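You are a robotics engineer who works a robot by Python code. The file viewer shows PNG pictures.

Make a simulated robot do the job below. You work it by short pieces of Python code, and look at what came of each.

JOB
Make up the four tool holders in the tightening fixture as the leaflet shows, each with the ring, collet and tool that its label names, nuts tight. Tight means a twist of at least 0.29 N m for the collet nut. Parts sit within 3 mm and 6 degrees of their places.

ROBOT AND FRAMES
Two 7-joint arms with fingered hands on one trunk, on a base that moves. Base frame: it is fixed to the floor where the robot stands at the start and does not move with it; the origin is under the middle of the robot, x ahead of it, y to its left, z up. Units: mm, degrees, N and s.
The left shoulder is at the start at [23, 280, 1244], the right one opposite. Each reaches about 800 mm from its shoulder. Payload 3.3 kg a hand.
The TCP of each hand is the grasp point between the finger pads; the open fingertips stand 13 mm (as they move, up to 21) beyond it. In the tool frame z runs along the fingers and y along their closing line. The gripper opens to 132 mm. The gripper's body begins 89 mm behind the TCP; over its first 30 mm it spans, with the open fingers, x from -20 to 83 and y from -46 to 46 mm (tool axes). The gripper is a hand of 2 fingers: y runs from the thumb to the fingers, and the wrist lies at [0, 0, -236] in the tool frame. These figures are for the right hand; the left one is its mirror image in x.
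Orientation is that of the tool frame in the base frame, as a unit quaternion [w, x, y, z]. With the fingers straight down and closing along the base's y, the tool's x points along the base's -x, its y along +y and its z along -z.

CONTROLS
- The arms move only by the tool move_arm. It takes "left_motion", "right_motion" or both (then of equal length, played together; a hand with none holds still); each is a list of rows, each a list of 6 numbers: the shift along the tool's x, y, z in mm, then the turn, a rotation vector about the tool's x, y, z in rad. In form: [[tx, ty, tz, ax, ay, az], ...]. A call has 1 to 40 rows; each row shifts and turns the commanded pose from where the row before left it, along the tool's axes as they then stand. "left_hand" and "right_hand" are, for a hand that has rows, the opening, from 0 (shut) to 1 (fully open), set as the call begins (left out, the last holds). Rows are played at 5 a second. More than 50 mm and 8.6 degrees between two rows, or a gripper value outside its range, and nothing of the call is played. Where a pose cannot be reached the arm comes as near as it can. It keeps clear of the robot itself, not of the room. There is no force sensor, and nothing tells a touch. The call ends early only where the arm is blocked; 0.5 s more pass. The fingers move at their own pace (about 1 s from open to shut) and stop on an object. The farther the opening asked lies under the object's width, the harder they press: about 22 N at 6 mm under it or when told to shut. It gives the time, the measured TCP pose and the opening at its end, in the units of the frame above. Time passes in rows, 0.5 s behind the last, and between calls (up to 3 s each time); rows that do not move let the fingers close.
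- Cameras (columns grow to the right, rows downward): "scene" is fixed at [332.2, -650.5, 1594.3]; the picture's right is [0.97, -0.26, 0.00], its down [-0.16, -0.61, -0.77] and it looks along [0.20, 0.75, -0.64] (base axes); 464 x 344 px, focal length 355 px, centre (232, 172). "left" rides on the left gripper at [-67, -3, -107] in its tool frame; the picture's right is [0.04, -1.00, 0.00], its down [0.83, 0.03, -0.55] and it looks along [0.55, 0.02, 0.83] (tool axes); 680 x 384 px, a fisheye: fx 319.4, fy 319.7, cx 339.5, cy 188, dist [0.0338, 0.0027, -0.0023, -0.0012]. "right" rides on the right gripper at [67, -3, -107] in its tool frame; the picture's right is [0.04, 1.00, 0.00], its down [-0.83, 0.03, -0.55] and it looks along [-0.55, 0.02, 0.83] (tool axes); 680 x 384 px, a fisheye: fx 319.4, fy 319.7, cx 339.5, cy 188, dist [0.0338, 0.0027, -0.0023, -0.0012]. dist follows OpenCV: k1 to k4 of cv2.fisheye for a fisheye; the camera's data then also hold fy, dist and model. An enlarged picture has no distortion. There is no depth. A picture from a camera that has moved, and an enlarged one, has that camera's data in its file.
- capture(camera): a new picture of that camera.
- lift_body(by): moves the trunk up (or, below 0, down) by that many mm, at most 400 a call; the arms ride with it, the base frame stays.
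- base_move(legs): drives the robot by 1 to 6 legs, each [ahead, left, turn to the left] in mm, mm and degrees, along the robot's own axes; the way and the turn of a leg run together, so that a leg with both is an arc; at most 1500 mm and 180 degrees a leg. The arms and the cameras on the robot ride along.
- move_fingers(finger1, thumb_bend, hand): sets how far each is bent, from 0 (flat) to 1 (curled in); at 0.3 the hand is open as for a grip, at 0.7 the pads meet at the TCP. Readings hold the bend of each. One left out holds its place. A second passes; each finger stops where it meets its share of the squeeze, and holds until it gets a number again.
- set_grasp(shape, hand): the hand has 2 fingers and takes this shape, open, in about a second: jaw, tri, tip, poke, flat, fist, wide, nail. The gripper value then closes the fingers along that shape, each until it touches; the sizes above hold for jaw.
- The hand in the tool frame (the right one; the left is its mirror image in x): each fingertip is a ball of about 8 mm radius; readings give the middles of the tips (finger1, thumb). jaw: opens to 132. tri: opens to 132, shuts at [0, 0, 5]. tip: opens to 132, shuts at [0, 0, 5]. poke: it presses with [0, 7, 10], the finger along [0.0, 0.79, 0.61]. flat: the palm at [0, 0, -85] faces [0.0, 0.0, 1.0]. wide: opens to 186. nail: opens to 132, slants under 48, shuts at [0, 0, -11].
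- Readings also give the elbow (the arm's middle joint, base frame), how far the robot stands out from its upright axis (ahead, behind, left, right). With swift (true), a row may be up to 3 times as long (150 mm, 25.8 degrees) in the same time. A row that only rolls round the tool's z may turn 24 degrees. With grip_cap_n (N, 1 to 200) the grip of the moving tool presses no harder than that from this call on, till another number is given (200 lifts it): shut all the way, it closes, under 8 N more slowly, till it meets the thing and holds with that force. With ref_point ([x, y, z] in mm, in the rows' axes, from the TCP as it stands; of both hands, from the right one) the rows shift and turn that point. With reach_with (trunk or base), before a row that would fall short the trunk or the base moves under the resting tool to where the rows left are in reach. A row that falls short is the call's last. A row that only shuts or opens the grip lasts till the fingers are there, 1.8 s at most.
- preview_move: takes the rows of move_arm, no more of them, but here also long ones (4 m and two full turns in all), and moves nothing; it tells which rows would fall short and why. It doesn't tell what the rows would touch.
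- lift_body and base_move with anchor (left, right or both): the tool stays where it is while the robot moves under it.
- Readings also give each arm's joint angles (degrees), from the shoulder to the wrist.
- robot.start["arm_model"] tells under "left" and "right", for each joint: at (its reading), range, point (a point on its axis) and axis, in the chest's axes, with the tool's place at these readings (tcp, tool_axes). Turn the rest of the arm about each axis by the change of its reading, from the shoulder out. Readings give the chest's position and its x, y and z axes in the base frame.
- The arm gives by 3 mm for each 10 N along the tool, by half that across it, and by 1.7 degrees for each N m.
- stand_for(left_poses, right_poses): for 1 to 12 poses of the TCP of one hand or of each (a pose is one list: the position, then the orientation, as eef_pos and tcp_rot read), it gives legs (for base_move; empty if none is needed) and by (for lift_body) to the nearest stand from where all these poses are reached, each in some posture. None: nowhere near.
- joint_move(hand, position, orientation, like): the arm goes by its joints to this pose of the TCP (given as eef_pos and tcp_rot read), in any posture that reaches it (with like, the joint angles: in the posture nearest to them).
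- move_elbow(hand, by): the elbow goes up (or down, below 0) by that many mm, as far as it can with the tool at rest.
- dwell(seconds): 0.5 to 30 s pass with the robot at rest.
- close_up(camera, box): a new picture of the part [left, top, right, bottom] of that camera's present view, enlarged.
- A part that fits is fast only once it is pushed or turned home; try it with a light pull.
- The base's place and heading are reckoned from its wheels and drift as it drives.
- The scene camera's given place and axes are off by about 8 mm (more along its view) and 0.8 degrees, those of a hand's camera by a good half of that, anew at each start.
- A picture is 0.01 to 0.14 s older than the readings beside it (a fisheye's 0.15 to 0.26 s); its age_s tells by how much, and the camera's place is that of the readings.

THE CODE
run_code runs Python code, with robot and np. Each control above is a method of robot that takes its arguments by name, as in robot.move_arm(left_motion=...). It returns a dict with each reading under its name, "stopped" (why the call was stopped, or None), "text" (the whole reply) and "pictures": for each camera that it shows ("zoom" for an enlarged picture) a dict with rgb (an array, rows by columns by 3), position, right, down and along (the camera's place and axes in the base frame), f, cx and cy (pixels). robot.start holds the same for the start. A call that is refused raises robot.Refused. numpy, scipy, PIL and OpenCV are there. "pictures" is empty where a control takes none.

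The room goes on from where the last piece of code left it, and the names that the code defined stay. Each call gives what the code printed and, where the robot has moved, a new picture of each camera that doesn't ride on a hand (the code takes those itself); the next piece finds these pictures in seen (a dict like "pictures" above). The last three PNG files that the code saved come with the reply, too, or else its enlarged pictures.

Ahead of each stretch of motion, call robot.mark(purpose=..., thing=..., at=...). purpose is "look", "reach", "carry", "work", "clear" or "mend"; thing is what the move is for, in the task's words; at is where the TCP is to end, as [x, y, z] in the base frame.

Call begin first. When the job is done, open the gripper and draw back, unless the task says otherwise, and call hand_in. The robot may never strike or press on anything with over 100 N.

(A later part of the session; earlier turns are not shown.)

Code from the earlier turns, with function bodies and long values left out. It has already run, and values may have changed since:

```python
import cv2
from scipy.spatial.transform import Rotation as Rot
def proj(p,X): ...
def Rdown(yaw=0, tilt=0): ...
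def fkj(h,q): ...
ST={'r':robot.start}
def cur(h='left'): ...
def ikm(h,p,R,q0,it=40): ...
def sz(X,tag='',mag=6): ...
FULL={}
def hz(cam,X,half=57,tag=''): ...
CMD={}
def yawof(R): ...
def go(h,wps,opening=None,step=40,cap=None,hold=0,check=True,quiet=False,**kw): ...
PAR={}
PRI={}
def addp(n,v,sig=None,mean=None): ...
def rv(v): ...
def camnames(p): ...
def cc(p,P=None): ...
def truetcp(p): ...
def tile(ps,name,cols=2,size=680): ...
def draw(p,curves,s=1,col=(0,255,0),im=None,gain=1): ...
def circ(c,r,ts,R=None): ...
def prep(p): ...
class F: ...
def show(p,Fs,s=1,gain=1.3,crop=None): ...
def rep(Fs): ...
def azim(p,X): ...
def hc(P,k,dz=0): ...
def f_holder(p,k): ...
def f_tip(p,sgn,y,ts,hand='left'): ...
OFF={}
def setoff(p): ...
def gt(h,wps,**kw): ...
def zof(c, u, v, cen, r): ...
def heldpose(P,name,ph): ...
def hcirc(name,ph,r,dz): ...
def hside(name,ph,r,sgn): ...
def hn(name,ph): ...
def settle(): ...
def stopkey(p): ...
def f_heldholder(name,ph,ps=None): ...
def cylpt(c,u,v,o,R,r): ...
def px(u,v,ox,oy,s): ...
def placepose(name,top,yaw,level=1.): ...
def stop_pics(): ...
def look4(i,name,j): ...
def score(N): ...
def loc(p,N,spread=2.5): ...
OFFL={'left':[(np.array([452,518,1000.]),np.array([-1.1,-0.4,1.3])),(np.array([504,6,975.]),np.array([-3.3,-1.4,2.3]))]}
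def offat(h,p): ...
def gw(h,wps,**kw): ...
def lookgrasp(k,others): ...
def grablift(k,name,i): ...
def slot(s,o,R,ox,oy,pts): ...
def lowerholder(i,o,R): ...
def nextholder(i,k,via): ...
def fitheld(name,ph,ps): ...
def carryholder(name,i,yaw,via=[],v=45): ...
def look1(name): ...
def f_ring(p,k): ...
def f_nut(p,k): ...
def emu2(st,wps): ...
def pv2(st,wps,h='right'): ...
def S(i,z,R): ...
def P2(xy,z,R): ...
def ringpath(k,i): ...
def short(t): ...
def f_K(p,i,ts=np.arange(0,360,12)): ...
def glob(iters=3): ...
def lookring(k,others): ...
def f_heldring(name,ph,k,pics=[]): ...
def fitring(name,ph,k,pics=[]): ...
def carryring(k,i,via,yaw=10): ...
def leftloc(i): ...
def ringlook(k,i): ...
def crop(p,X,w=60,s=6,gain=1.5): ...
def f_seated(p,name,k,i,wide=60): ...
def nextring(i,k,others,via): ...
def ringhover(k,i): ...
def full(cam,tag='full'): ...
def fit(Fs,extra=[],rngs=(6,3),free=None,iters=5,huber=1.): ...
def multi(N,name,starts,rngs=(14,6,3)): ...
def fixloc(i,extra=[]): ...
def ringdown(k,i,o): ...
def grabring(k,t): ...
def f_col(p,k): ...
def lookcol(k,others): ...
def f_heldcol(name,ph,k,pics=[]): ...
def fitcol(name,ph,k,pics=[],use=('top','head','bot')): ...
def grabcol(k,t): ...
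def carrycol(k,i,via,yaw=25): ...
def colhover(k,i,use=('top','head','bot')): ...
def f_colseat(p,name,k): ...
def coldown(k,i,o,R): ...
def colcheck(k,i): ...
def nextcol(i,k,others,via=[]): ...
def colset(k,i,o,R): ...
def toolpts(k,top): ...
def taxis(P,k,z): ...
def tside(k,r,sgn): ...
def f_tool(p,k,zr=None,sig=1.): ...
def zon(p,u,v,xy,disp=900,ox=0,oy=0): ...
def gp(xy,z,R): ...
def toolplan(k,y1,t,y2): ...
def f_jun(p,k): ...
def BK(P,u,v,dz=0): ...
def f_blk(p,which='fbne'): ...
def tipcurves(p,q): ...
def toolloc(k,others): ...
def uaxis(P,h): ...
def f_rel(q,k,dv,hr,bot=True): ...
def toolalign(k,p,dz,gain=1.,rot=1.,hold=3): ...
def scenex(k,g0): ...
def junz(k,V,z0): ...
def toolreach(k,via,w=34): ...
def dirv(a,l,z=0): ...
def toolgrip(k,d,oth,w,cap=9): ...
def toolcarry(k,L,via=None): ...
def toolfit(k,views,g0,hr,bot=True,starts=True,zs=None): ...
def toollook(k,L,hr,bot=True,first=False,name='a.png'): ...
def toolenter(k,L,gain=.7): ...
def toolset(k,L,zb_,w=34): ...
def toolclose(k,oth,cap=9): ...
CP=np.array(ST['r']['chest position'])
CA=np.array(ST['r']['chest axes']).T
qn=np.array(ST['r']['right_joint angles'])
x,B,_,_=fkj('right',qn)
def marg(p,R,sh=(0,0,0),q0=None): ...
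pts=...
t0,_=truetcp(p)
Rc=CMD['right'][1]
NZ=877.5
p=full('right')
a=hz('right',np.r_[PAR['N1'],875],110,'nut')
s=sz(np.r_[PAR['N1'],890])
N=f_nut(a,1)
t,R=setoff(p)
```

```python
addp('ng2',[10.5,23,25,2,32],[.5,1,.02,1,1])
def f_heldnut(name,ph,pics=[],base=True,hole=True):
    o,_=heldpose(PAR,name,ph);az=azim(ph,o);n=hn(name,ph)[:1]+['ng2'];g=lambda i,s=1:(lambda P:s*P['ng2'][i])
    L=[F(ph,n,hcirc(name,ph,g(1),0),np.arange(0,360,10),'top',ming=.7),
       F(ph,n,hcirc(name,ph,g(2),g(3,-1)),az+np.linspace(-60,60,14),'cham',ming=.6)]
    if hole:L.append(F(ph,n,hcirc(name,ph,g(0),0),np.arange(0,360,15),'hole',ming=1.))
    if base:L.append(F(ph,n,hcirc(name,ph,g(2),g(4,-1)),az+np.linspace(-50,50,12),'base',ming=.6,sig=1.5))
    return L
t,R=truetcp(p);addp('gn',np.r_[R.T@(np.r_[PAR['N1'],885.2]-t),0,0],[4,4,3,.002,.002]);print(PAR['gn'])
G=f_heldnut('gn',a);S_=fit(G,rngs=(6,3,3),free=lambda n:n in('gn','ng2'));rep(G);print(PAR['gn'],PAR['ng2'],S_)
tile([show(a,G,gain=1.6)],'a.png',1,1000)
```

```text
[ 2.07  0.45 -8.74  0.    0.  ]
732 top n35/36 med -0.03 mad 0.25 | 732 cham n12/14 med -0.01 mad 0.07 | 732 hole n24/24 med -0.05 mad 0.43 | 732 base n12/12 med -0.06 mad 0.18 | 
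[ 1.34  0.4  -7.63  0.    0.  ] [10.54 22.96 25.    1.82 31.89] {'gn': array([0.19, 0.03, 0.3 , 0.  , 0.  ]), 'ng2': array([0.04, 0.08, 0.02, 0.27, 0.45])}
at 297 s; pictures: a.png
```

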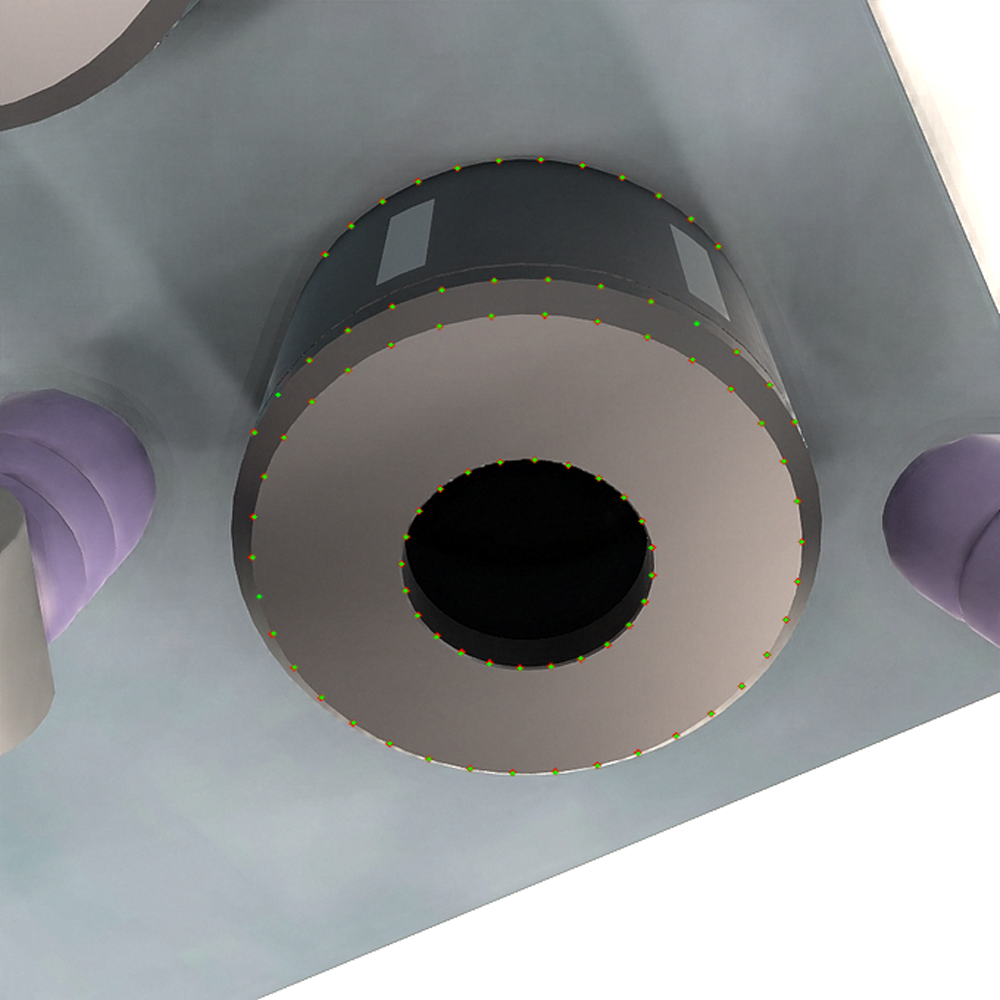

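```python
PAR['ng2'][:]=[10.5,23,25,2,32];PRI['ng2'][0][:]=PAR['ng2']
def nutinhand(g0,tiltsig=.05,half=110,base=True,hole=True,spread=1.5):
    p=FULL['right'];a=hz('right',p['tcp'][0]+[0,0,0],half,'nut');addp('gn',g0,[4,4,4,tiltsig,tiltsig]);G=f_heldnut('gn',a,base=base,hole=hole);g0=np.array(g0,float)
    sc=multi(G,'gn',[g0+np.r_[d,0,0]*spread for d in([0,0,0],[1,0,0],[-1,0,0],[0,1,0],[0,-1,0],[0,0,1],[0,0,-1])],rngs=(10,5));rep(G)
    print('score %.2f nut in hand'%sc,PAR['gn'][:3],'tilt',np.degrees(PAR['gn'][3:]));return a,G
OFFL['right'].append((p['cmd'][0].copy(),np.array([-1.8,1.5,1.8])))
c0,Rc=CMD['right'];g=PAR['gn'].copy();go('right',[(c0+Rc@[g[0],g[1],0],Rc)],opening=0,cap=20,hold=3);settle()
p=full('right');a,G=nutinhand([0,0,g[2],0,0]);print(p['tips'])
tile([show(a,G,gain=1.6)],'a.png',1,800)
```

```text
t 298.6 rows 4 at [ 498.4 -254.4  876.8] yaw 150.0 err [-1.14  1.38  0.98] rot err [ 0.03  0.11 -0.02] w 45.0 q [  83.   99. -141.   98.  -32.   -6. -117.] stopped None
Traceback (most recent call last):
  File "code148", line 3, in nutinhand
    p=FULL['right'];a=hz('right',p['tcp'][0]+[0,0,0],half,'nut');addp('gn',g0,[4,4,4,tiltsig,tiltsig]);G=f_heldnut('gn',a,base=base,hole=hole);g0=np.array(g0,float)
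                                                                                                         ~~~~~~~~~^^^^^^^^^^^^^^^^^^^^^^^^^^^^
  File "code147", line 3, in f_heldnut
    o,_=heldpose(PAR,name,ph);az=azim(ph,o);n=hn(name,ph)[:1]+['ng2'];g=lambda i,s=1:(lambda P:s*P['ng2'][i])
        ~~~~~~~~^^^^^^^^^^^^^
  File "code34", line 6, in heldpose
    t,R=toolpose(ph,P);g=P[name];return t+R@g[:3],R@rv([g[3],g[4],0])@FLIP   # part frame: z up, origin at top centre
        ~~~~~~~~^^^^^^
  File "code29", line 16, in toolpose
    s=P[stopkey(p)];t,R0=p['tcp'];R,tt=standT(p['stand'],P);return R@(t+s[:3])+tt,R@rv(s[3:])@R0
      ~^^^^^^^^^^^^
KeyError: 'stop_right_t299.1_558.1_-286.7_983.0'
at 299 s; pictures: scene, 1301_zoom.png
```

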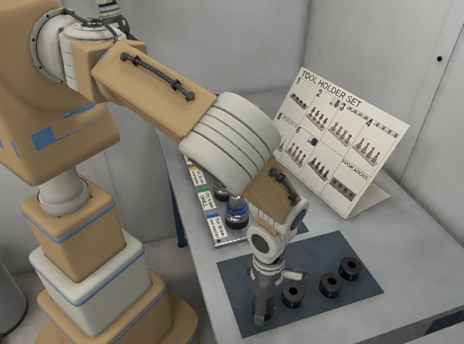

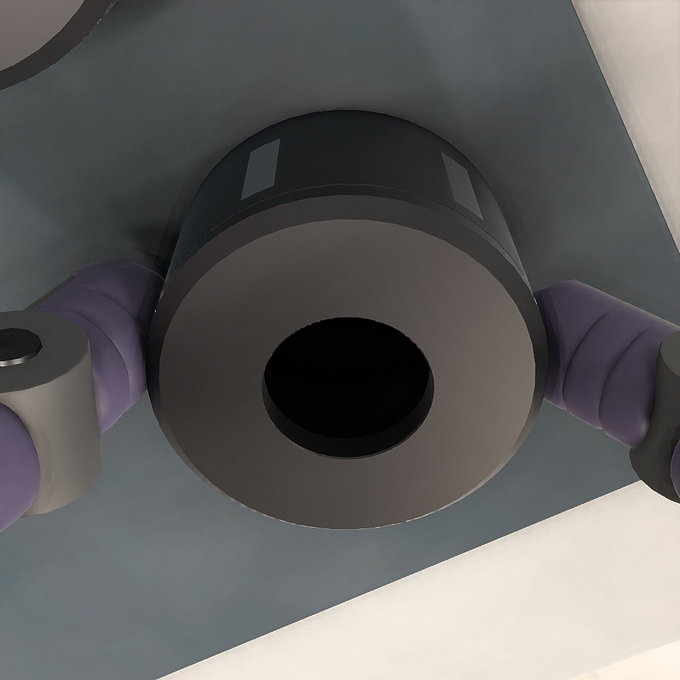

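```python
def nutinhand(g0,tiltsig=.05,half=110,base=True,hole=True,spread=1.5):
    p=FULL['right'];camnames(p);a=hz('right',p['tcp'][0]+[0,0,0],half,'nut');camnames(a);addp('gn',g0,[4,4,4,tiltsig,tiltsig]);G=f_heldnut('gn',a,base=base,hole=hole);g0=np.array(g0,float)
    sc=multi(G,'gn',[g0+np.r_[d,0,0]*spread for d in([0,0,0],[1,0,0],[-1,0,0],[0,1,0],[0,-1,0],[0,0,1],[0,0,-1])],rngs=(10,5));rep(G)
    print('score %.2f nut in hand'%sc,PAR['gn'][:3],'tilt',np.degrees(PAR['gn'][3:]));return a,G
a,G=nutinhand([0,0,-8,0,0]);print(p['tips'])
tile([show(a,G,gain=1.6)],'a.png',1,800)
```

```text
736 top n34/36 med -0.02 mad 0.37 | 736 cham n14/14 med -0.13 mad 0.25 | 736 hole n24/24 med 0.42 mad 0.61 | 736 base n12/12 med -0.04 mad 0.31 | 
score 0.63 nut in hand [-0.26  0.7  -8.72] tilt [0.97 0.88]
[[  0.4  29.1   4.7]
 [ -0.7 -28.8   3.8]]
at 299 s; pictures: a.png
```

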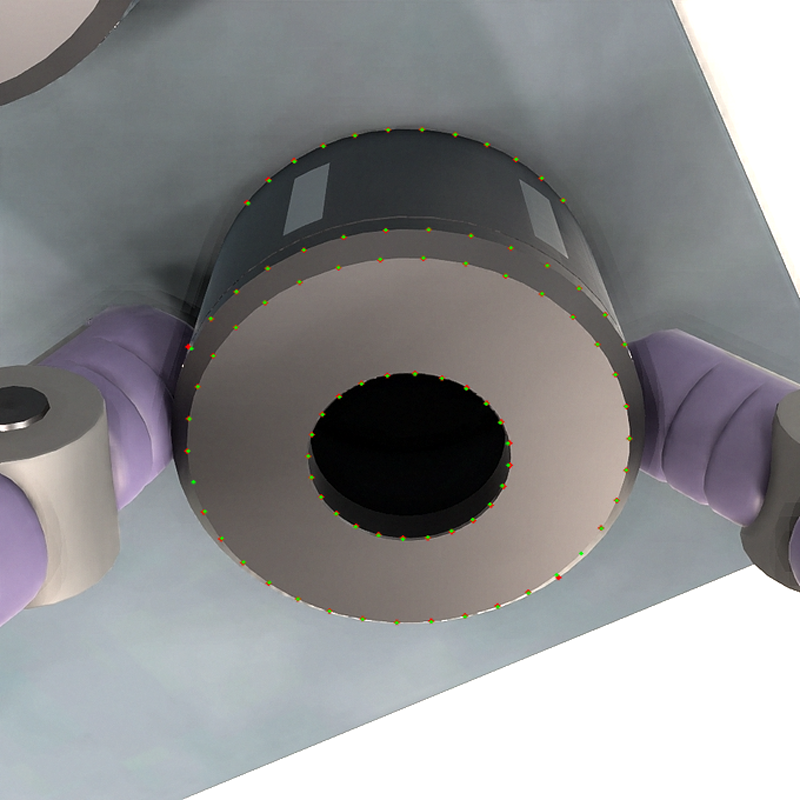

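```python
def nutpose(i,zbot,yaw,xy=None):
    g=PAR['gn'];R=Rdown(yaw);xy=PAR['Q%d'%i][:2] if xy is None else xy
    return np.r_[xy,zbot+32]-R@np.array([g[0],g[1]-.25,g[2]]),R
c0,Rc=CMD['right'];OFF['right']=(offat('right',c0),np.eye(3));t0=c0+OFF['right'][0]
robot.mark(purpose='carry',thing='collet nut',at=[float(v) for v in nutpose(3,960,265)[0]])
gw('right',[(t0+[0,0,30],Rdown(152),20),(np.array([525,-190,975.]),Rdown(175)),(np.array([562,-60,1050.]),Rdown(212)),(np.array([545,60,1076.]),Rdown(245)),nutpose(3,1050,263),nutpose(3,1030,265)+(20,),nutpose(3,985,265)+(18,)],hold=1);settle()
p,N,ps=fixloc(3);a,G=nutinhand(PAR['gn'].copy())
pl_,NL=leftloc(3);b=hz('left',PAR['Q3']+[0,0,10],57,'side');s=sz(PAR['Q3']+[0,0,15])
o,Rn=heldpose(PAR,'gn',a);print('nut top',o,'bottom',o-32*Rn[:,2],'axis',np.degrees(Rn[:2,2]),'K',PAR['K3'],'Q',PAR['Q3'])
def nutcurves(o,Rn):return[circ(o,23,np.arange(0,360,10),Rn),circ(o-32*Rn[:,2],25,np.arange(0,360,10),Rn)]
tile([show(a,G,gain=1.4),draw(b,nutcurves(o,Rn),gain=1.4),draw(s,nutcurves(o,Rn),gain=1.4),p],'a.png',2,800)
```

```text
t 303.8 rows 23 at [ 500.3  114.7 1008. ] yaw -95.2 err [-0.22 -0.33  2.12] rot err [ 0.17  0.15 -0.19] w 43.7 q [ 101.   43. -121.  118.  -65.   -4. -154.] stopped None
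loc score 0.52 738 lab3 n26/32 med 0.04 mad 0.10 | 739 lab4 n13/32 med -0.14 mad 0.14 | 
true [ 498.69  114.95 1007.98] yaw -95.18 tilt [-0.05  0.09] off [-1.84 -0.08  2.11] [ 0.09  0.05 -0.18] stopcorr [-0.26 -0.4  -0.15 -0.06 -0.01 -0.09]
740 top n31/36 med -0.24 mad 0.28 | 740 cham n14/14 med -0.03 mad 0.23 | 740 hole n23/24 med 0.78 mad 0.88 | 740 base n12/12 med 0.35 mad 0.53 | 
score 0.53 nut in hand [-0.01  0.8  -8.66] tilt [1.63 1.49]
loc score 0.85 nut top [ 499.49  114.86 1016.64] bottom [499.45 114.92 984.64] axis [ 0.07 -0.12] K [499.69 115.91 969.04] Q [499.42 115.69 980.4 ]
at 304 s; pictures: scene, a.png
```

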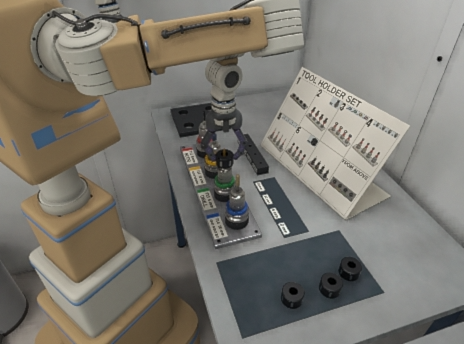

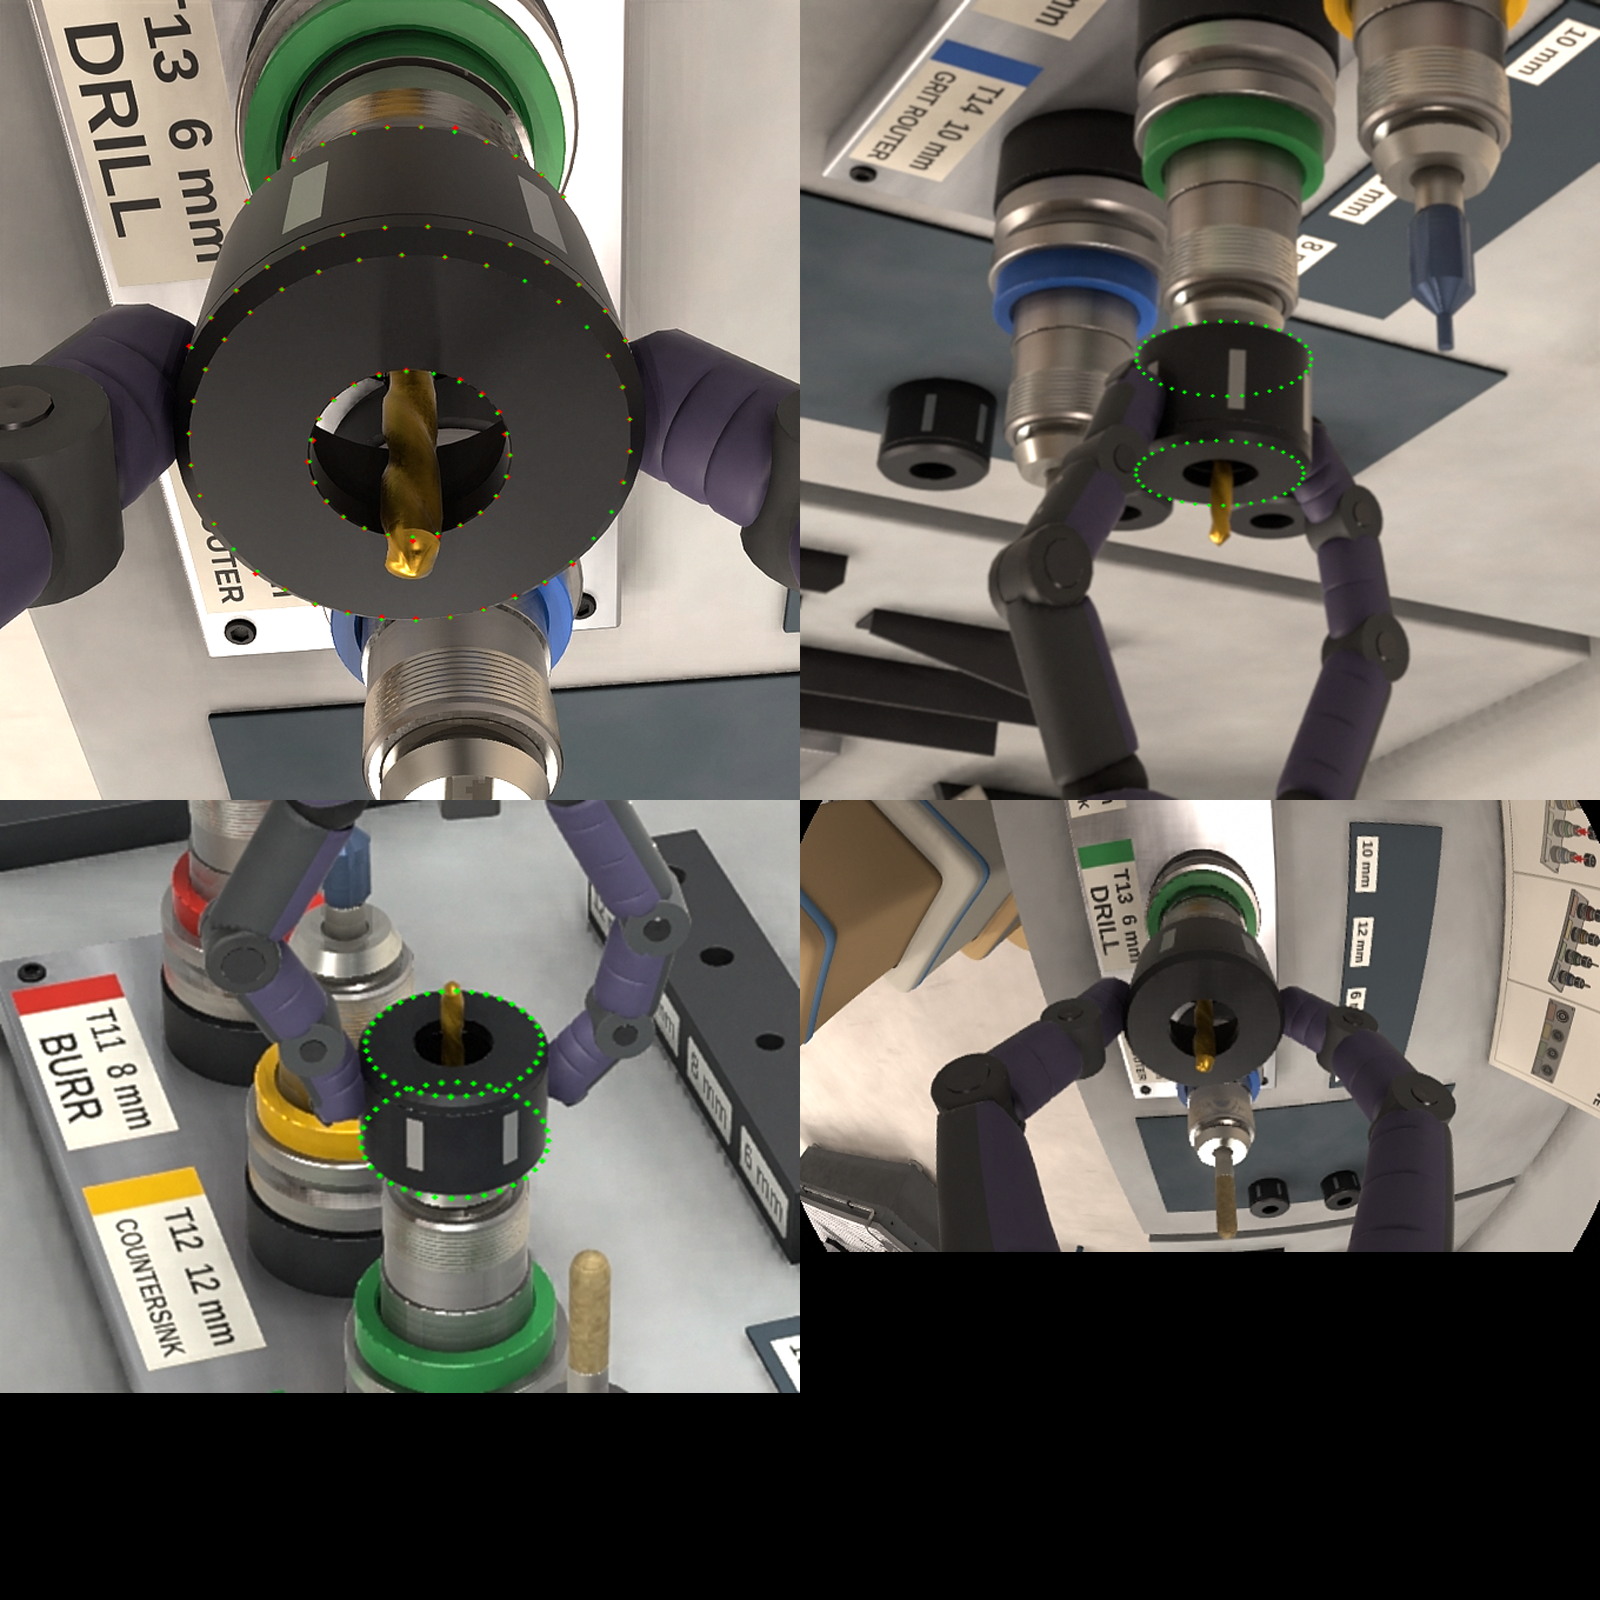

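```python
def wpose(P):g=P['W'];return g[:3],rv([g[3],g[4],0])
def wc(r,dz):
    def fn(P,c,ts):o,R=wpose(P);return circ(o+dz*R[:,2],r,ts,R)
    return fn
def wside(sgn):
    def fn(P,c,ts):
        o,R=wpose(P);d=R.T@(c['position']-o);a=np.arctan2(d[1],d[0])+sgn*np.arccos(25/np.hypot(d[0],d[1]))
        return o+np.c_[25*np.cos(a)+0*ts,25*np.sin(a)+0*ts,ts]@R.T
    return fn
def f_W(q):
    az=azim(q,PAR['W'][:3]);s=1.5 if q['cam']=='scene' else 1.
    L=[F(q,['W'],wc(25,-32),az+np.linspace(-65,65,16),'base',ming=1.5,sig=s),F(q,['W'],wc(10.5,0),np.arange(0,360,15),'hole',ming=.8,sig=s*1.5)]
    if q['cam']=='right':L+=[F(q,['W'],wc(23,0),np.arange(0,360,10),'top',ming=.7),F(q,['W'],wc(25,-2),az+np.linspace(-60,60,14),'cham',ming=.6)]
    else:L+=[F(q,['W'],wc(23,0),az+180+np.linspace(-60,60,14),'far',ming=1.5,sig=s),F(q,['W'],wc(23,0),az+np.linspace(-60,60,12),'near',ming=.8,sig=2*s)]+[F(q,['W'],wside(g),np.linspace(-30,-4,8),'side',ming=2,sig=2*s) for g in(1,-1)]
    return L
def nutfit(V,g0,dzs=(0,),verbose=True):
    addp('W',g0,[3,3,20,3,3]);G=sum([f_W(q) for q in V],[]);g0=np.array(g0,float)
    sc=multi(G,'W',[g0+[0,0,dz,0,0] for dz in dzs],rngs=(7,4));o,R=wpose(PAR)
    if verbose:rep(G)
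    print('score %.2f top'%sc,o,'bottom',o-32*R[:,2],'axis',np.degrees(R[:2,2]));return G
V=(a,b,s);G=nutfit(V,np.r_[o,0,0]);tile([show(q,G,gain=1.4) for q in V],'a.png',3,660)
```

```text
740 base n16/16 med -0.22 mad 0.35 | 740 hole n24/24 med 0.84 mad 1.12 | 740 top n31/36 med -0.13 mad 0.36 | 740 cham n14/14 med -0.07 mad 0.15 | 744 base n16/16 med -1.11 mad 1.11 | 744 hole n24/24 med -0.41 mad 0.41 | 744 far n13/14 med -0.63 mad 0.65 | 744 near n9/12 med 0.34 mad 0.34 | 744 side n1/8 med -0.46 mad 0.46 | 744 side n8/8 med 0.04 mad 0.64 | 745 base n16/16 med -1.50 mad 1.50 | 745 hole n23/24 med -0.21 mad 0.23 | 745 far n13/14 med -0.00 mad 0.08 | 745 near n10/12 med -0.44 mad 0.44 | 745 side n8/8 med -0.86 mad 0.86 | 745 side n8/8 med 1.57 mad 1.57 | 
score 0.49 top [ 499.51  114.9  1016.72] bottom [499.27 115.07 984.72] axis [ 0.42 -0.31]
at 304 s; pictures: a.png
```

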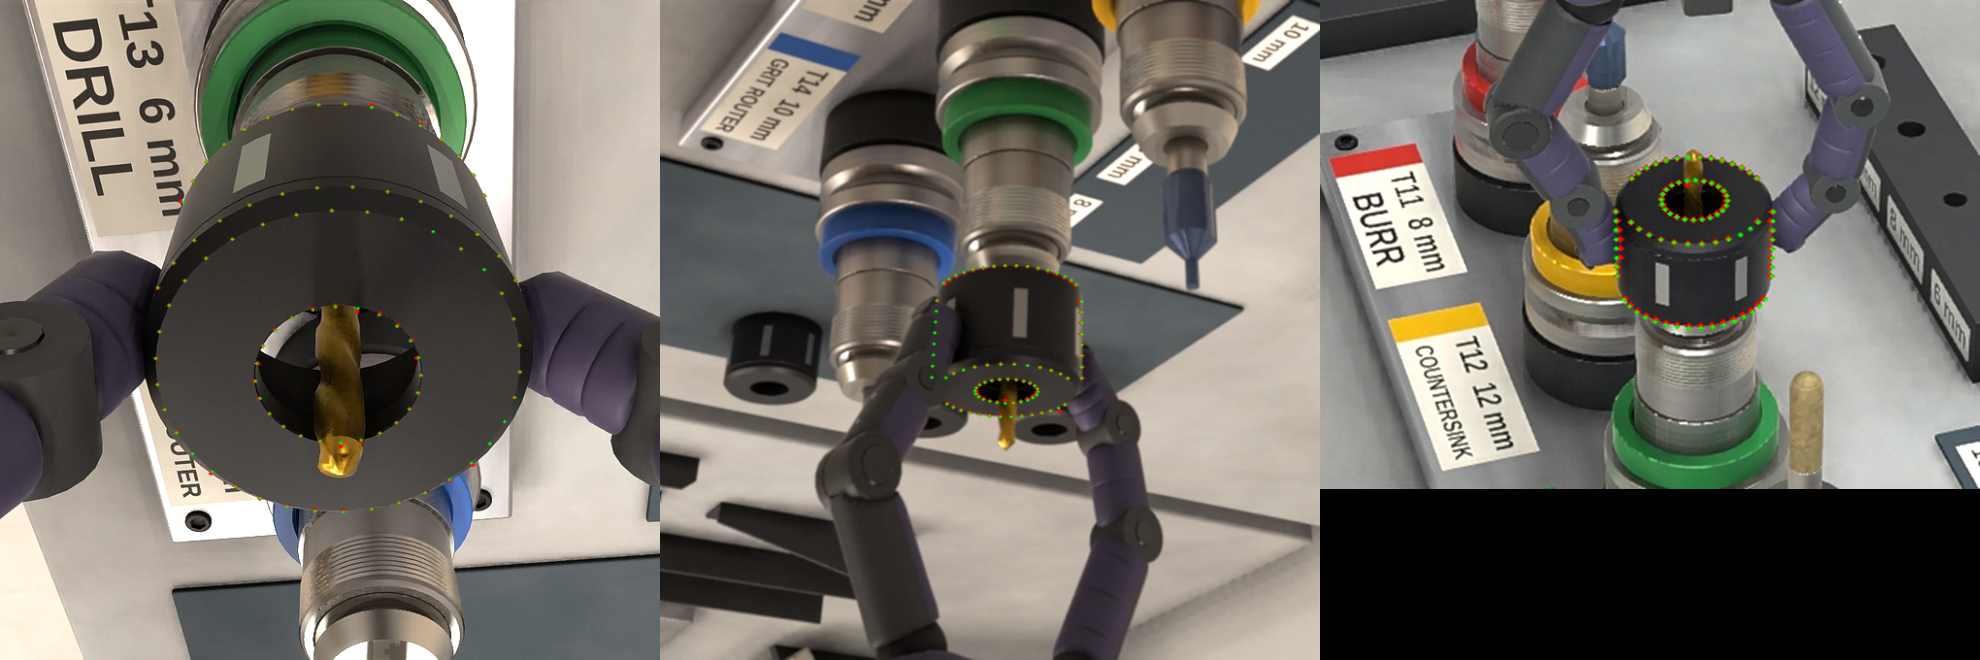

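```python
def nutlook(i,g0,dzs=(0,),name='a.png',verbose=False):
    p,N,ps=fixloc(i);Q=PAR['Q%d'%i];X=np.r_[Q[:2],g0[2]-12];a=hz('right',X,110,'nut');pl_,NL=leftloc(i);b=hz('left',X,57,'side');s=sz(X);print()
    V=(a,b,s);G=nutfit(V,g0,dzs,verbose);t,R=truetcp(p);print('nut top in hand',R.T@(PAR['W'][:3]-t))
    tile([show(q,G,gain=1.4) for q in V],name,3,660);return p,V
c0,Rc=CMD['right'];go('right',[(c0+[.25,.75,-12],Rc,6),(c0+[.25,.75,-21],Rc,3)],hold=0);settle()
p,V=nutlook(3,[499.5,115.8,996,0,0],dzs=(0,2.5,5))
```

```text
t 306.1 rows 7 at [500.4 116.6 986.2] yaw -95.2 err [-0.37  0.82  1.32] rot err [ 0.17  0.15 -0.19] w 43.7 q [  97.   42. -122.  116.  -63.   -7. -156.] stopped None
loc score 0.52 747 lab3 n23/32 med -0.00 mad 0.07 | 748 lab4 n16/32 med -0.07 mad 0.12 | 
true [498.62 116.38 986.7 ] yaw -95.17 tilt [-0.08  0.06] off [-2.16  0.6   1.82] [ 0.06  0.08 -0.17] stopcorr [ 0.1  -0.31 -0.34  0.    0.   -0.09]
loc score 0.83 
score 0.42 top [499.54 116.54 995.35] bottom [499.25 115.97 963.36] axis [0.52 1.01]
nut top in hand [ 0.25  0.89 -8.66]
at 307 s; pictures: scene, a.png
```

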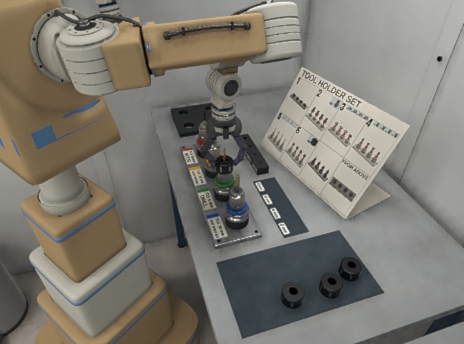

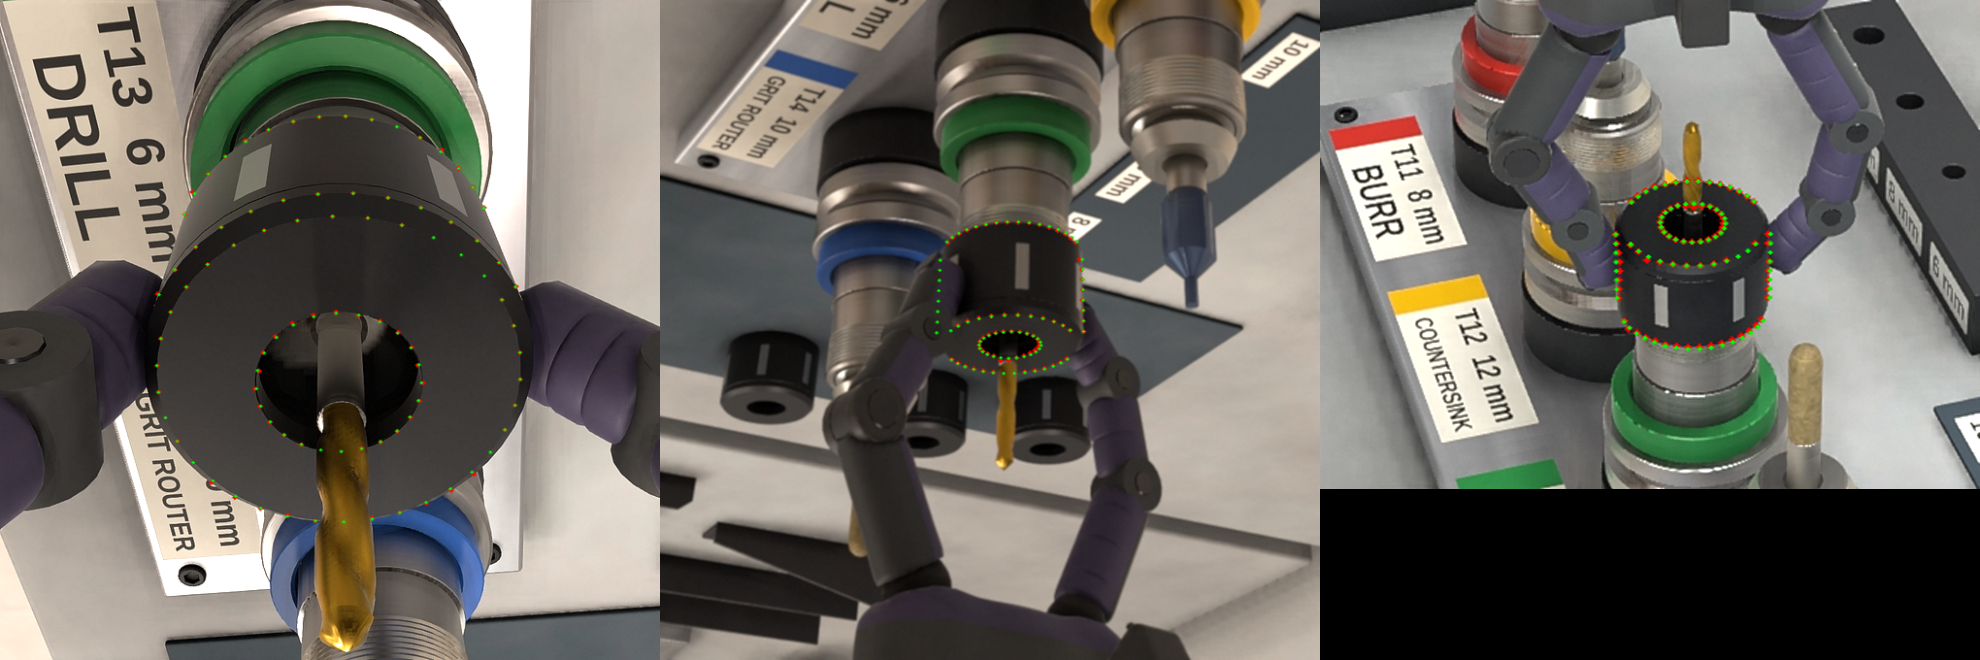

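```python
c0,Rc=CMD['right'];go('right',[(c0+[0,-.4,-7],Rc,3)],hold=0);settle()
p,V=nutlook(3,[499.5,115.8,988.4,0,0],dzs=(0,2.5,5))
```

```text
t 307.6 rows 4 at [500.8 116.9 980.6] yaw -95.2 err [0.03 1.52 2.72] rot err [ 0.32 -0.01 -0.19] w 43.7 q [  96.   42. -122.  115.  -63.   -8. -156.] stopped None
loc score 0.54 756 lab3 n22/32 med -0.03 mad 0.11 | 757 lab4 n16/32 med -0.07 mad 0.09 | 
true [499.15 116.36 980.49] yaw -95.18 tilt [-0.01  0.04] off [-1.62  0.98  2.61] [ 0.04  0.01 -0.18] stopcorr [ 0.82  0.8  -0.66 -0.   -0.   -0.11]
loc score 0.83 
score 0.46 top [499.99 116.29 989.66] bottom [499.93 116.11 957.66] axis [0.1  0.33]
nut top in hand [ 0.02  0.84 -9.17]
at 308 s; pictures: scene, a.png
```

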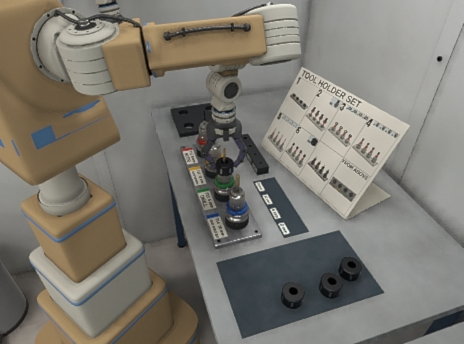

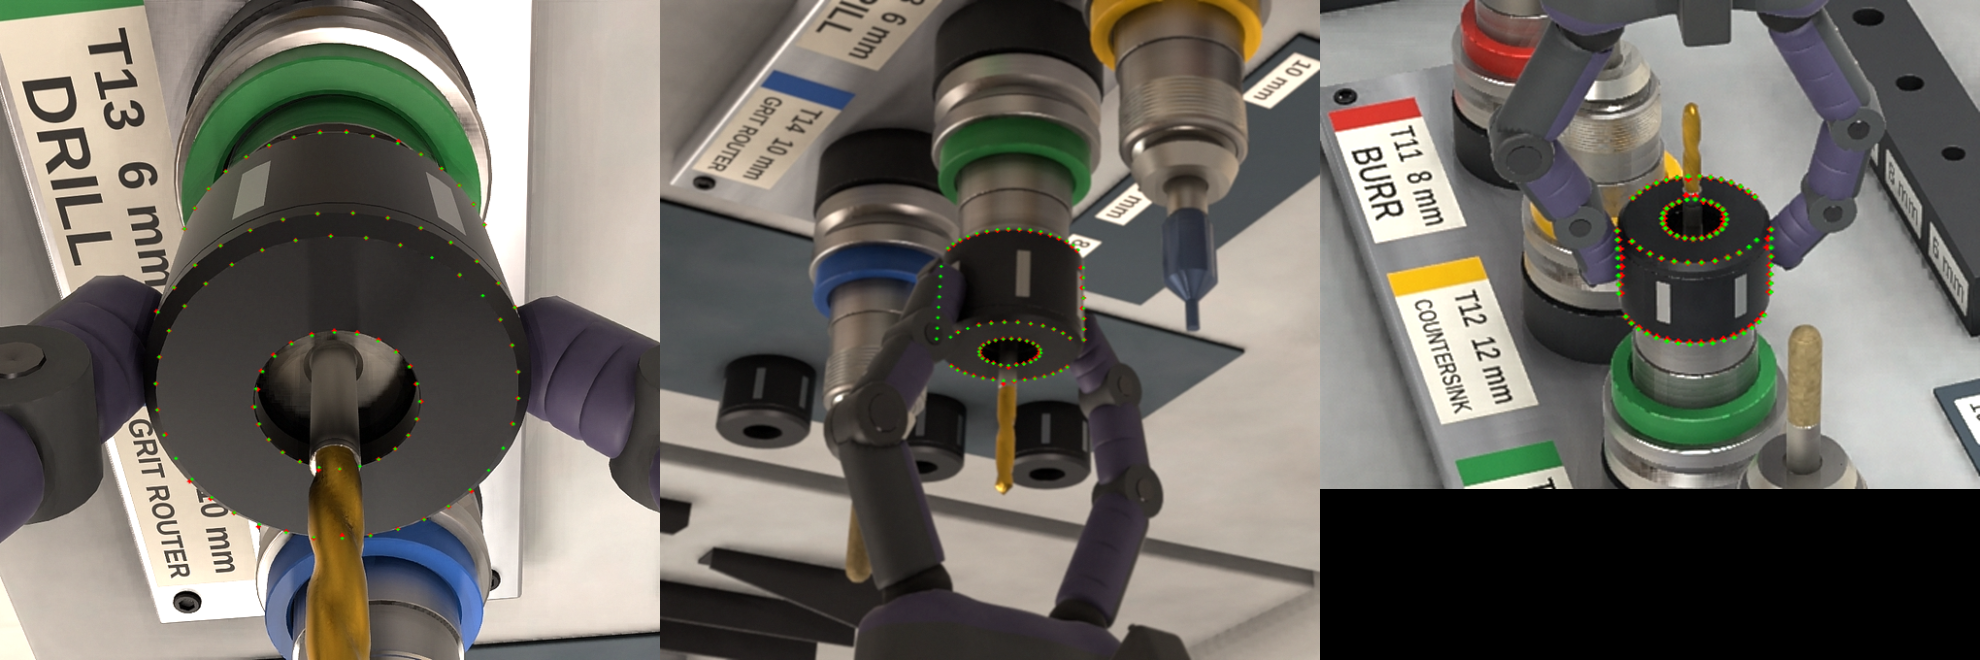

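```python
def roll(deg,step=20.,opening=None,cap=None,pre=[],hold=0,post=[]):
    # deg>0: clockwise seen from above
    c0,Rc=CMD['right'];n=int(np.ceil(abs(deg)/step+1));w=np.ones(n);w[0]=w[-1]=.5;w=w/w.sum()*np.radians(deg)
    rows=[list(map(float,r)) for r in pre]+[[0.,0.,0.,0.,0.,float(x)] for x in w]+[list(map(float,r)) for r in post]+[[0.]*6]*hold
    t=robot.preview_move(right_motion=rows)['text'].split('\n')[0]
    if 'every row' not in t:raise RuntimeError(t)
    a={'right_motion':rows}
    if opening is not None:a['right_hand']=float(opening)
    if cap is not None:a['grip_cap_n']=cap
    r=robot.move_arm(**a);ST['r']=r
    for x in rows:c0=c0+Rc@np.array(x[:3]);Rc=Rc@Rot.from_rotvec(x[3:]).as_matrix()
    CMD['right']=(c0,Rc);p,R=cur('right');er=np.degrees(Rot.from_matrix(R@Rc.T).as_rotvec())
    print('t',r['time_s'],'rows',len(rows),'at',p,'yaw %.1f'%yawof(R),'err',p-c0,'rot err',np.round(er,2),'w',r['right_width'],'q',np.round(r['right_joint angles']),'stopped',r['stopped'])
    if r['stopped']:print(r['text'])
    return r
def marks(q,name=None):
    # azimuths of the light marks on the nut's side, from an unwrapped strip
    o,R=wpose(PAR);az=azim(q,o);ts=np.arange(az-75,az+75,.5);c=cc(q);g=q['rgb'].astype(np.float32).mean(2);S_=[]
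    for dz in(-22,-19,-16,-13):
        uv=proj(c,circ(o+dz*R[:,2],25,ts,R)).astype(np.float32);S_.append(cv2.remap(g,uv[None,:,0],uv[None,:,1],cv2.INTER_LINEAR)[0])
    s=np.median(S_,0);k=np.r_[-np.ones(10),np.ones(20),-np.ones(10)]/20;y=np.convolve(s,k,'same');y[:25]=y[-25:]=0
    pk=[j for j in range(1,len(y)-1) if y[j]==y[max(0,j-40):j+40].max() and y[j]>.5*y.max()]
    return[round(float(ts[j]%360),1) for j in pk]
print('marks',[marks(q) for q in V])
robot.mark(purpose='work',thing='collet nut',at=[float(v) for v in cur('right')[0]])
roll(316,step=18,pre=[[0,0,.8,0,0,0]]);settle()
p,V=nutlook(3,[499.5,115.8,988.4,0,0],dzs=(-2,0,2));print('marks',[marks(q) for q in V])
```

```text
marks [[53.6, 114.1], [113.8], [233.6, 293.6]]
t 312.5 rows 20 at [500.1 116.  980.2] yaw -51.3 err [-0.67  0.62  3.12] rot err [-0.11  0.31 -0.34] w 43.5 q [  87.   44. -108.  113.  -72.  -10.  157.] stopped None
loc score 0.69 765 lab3 n24/32 med -0.07 mad 0.10 | 766 lab4 n25/32 med -0.10 mad 0.18 | 
true [499.29 116.28 979.68] yaw -51.05 tilt [-0.2  -0.09] off [-1.49  0.89  2.61] [-0.09  0.2  -0.05] stopcorr [ 0.31 -0.91  0.42  0.04  0.   -0.15]
loc score 0.83 
score 0.43 top [499.84 116.64 988.36] bottom [499.87 116.41 956.36] axis [-0.05  0.41]
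nut top in hand [-0.06  0.63 -8.68]
marks [[98.2, 158.7], [98.3, 158.8], [278.1]]
at 313 s; pictures: scene, a.png
```

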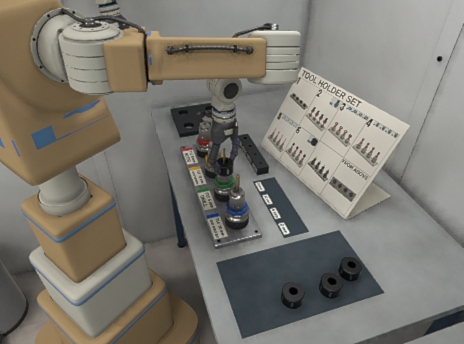

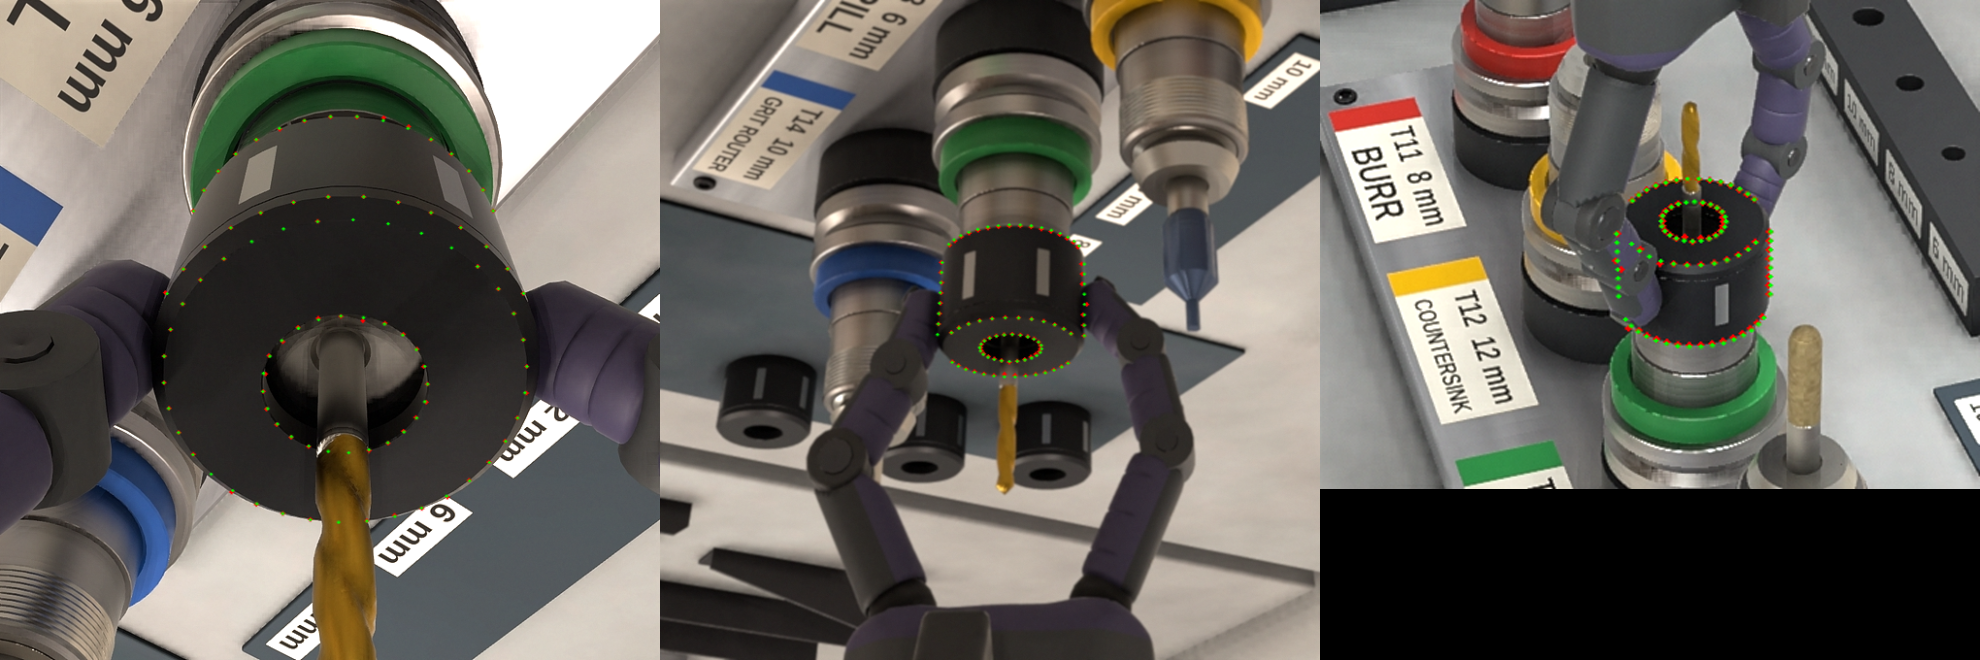

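```python
try:print(robot.preview_move(right_motion=[[0,0,.08,0,0,-.35]])['text'][:200])
except Exception as e:print(e)
Z6=[0.]*6
def stroke(deg,back,cap=20,step=20):
    roll(-back,step=23,opening=64/132,pre=[Z6])
    roll(deg,step=step,opening=0,cap=cap,pre=[Z6,[0,0,.7,0,0,0]]);settle()
m0=marks(V[0])
stroke(322,318)
p,V=nutlook(3,[499.7,116.2,987.0,0,0],dzs=(-1,0,1));print('marks',[marks(q) for q in V],'if it followed',(m0[0]-322)%60)
```

```text
every row is in reach
right fingertips at the last pose, as now bent (base frame): [[516.0, 142.0, 974.0], [486.0, 91.0, 975.0]]
t 317.3 rows 16 at [499.9 115.7 979.8] yaw -93.2 err [-0.87  0.32  2.72] rot err [-0.07  0.25 -0.16] w 64.1 q [  99.   40. -128.  114.  -58.   -6. -158.] stopped None
t 322.8 rows 20 at [501.5 115.9 978.5] yaw -55.4 err [0.73 0.52 2.12] rot err [ 0.16  0.31 -0.44] w 43.9 q [  85.   45. -104.  113.  -75.  -11.  161.] stopped None
loc score 0.63 774 lab3 n21/32 med -0.03 mad 0.05 | 775 lab4 n22/32 med -0.03 mad 0.07 | 
true [499.34 115.97 977.28] yaw -55.21 tilt [-0.2   0.01] off [-1.44  0.59  0.91] [ 0.01  0.2  -0.21] stopcorr [ 0.95 -0.88 -0.2   0.04  0.   -0.09]
loc score 0.83 
score 0.45 top [500.27 116.62 987.  ] bottom [500.   116.45 955.  ] axis [0.48 0.32]
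nut top in hand [ 0.02  1.11 -9.72]
marks [[138.1], [77.9, 137.9], [258.0, 317.5]] if it followed 16.19999999999999
at 323 s; pictures: scene, a.png
```

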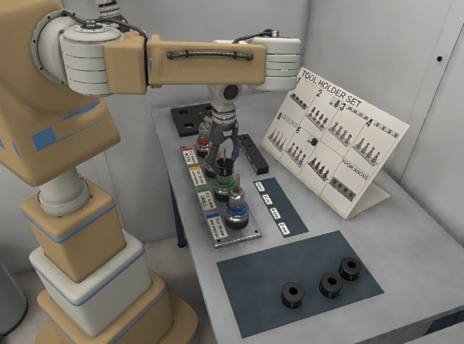

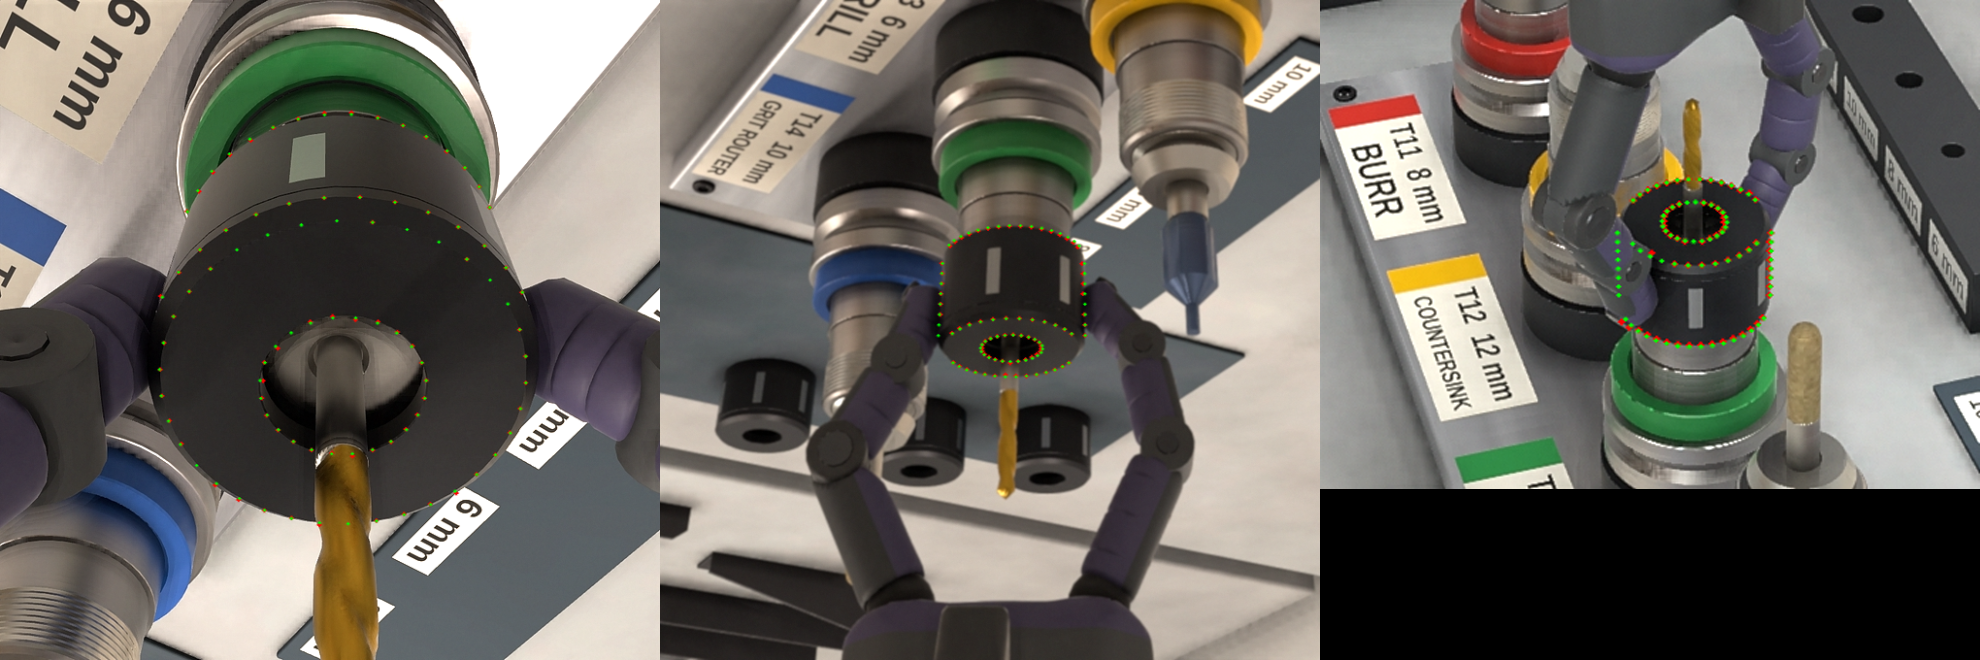

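```python
m0=marks(V[0])
stroke(165,165,step=15)
p,V=nutlook(3,[499.9,116.4,986.4,0,0],dzs=(-1,0,1));print('marks',[marks(q) for q in V],'if it followed',(m0[0]-165)%60)
```

```text
t 326.5 rows 10 at [502.2 117.3 978.9] yaw 110.0 err [1.43 1.92 2.52] rot err [-0.07 -0.09 -0.05] w 64.1 q [  94.   42. -118.  114.  -65.   -8.   -2.] stopped None
t 330.5 rows 14 at [501.8 115.7 977.5] yaw -55.3 err [1.03 0.32 1.82] rot err [-0.1   0.05 -0.28] w 43.9 q [  85.   45. -105.  114.  -74.  -11.  161.] stopped None
loc score 0.62 783 lab3 n22/32 med -0.03 mad 0.07 | 784 lab4 n22/32 med -0.05 mad 0.11 | 
true [499.8  115.41 977.63] yaw -55.27 tilt [ 0.12 -0.13] off [-0.97  0.03  1.96] [-0.13 -0.12 -0.27] stopcorr [ 0.16 -0.98 -0.09  0.02  0.   -0.12]
loc score 0.83 
score 0.41 top [499.58 116.29 986.32] bottom [499.62 116.18 954.32] axis [-0.06  0.2 ]
nut top in hand [ 0.82  0.32 -8.7 ]
marks [[152.1], [91.8, 151.8], [271.6]] if it followed 33.099999999999994
at 331 s; pictures: scene, a.png
```

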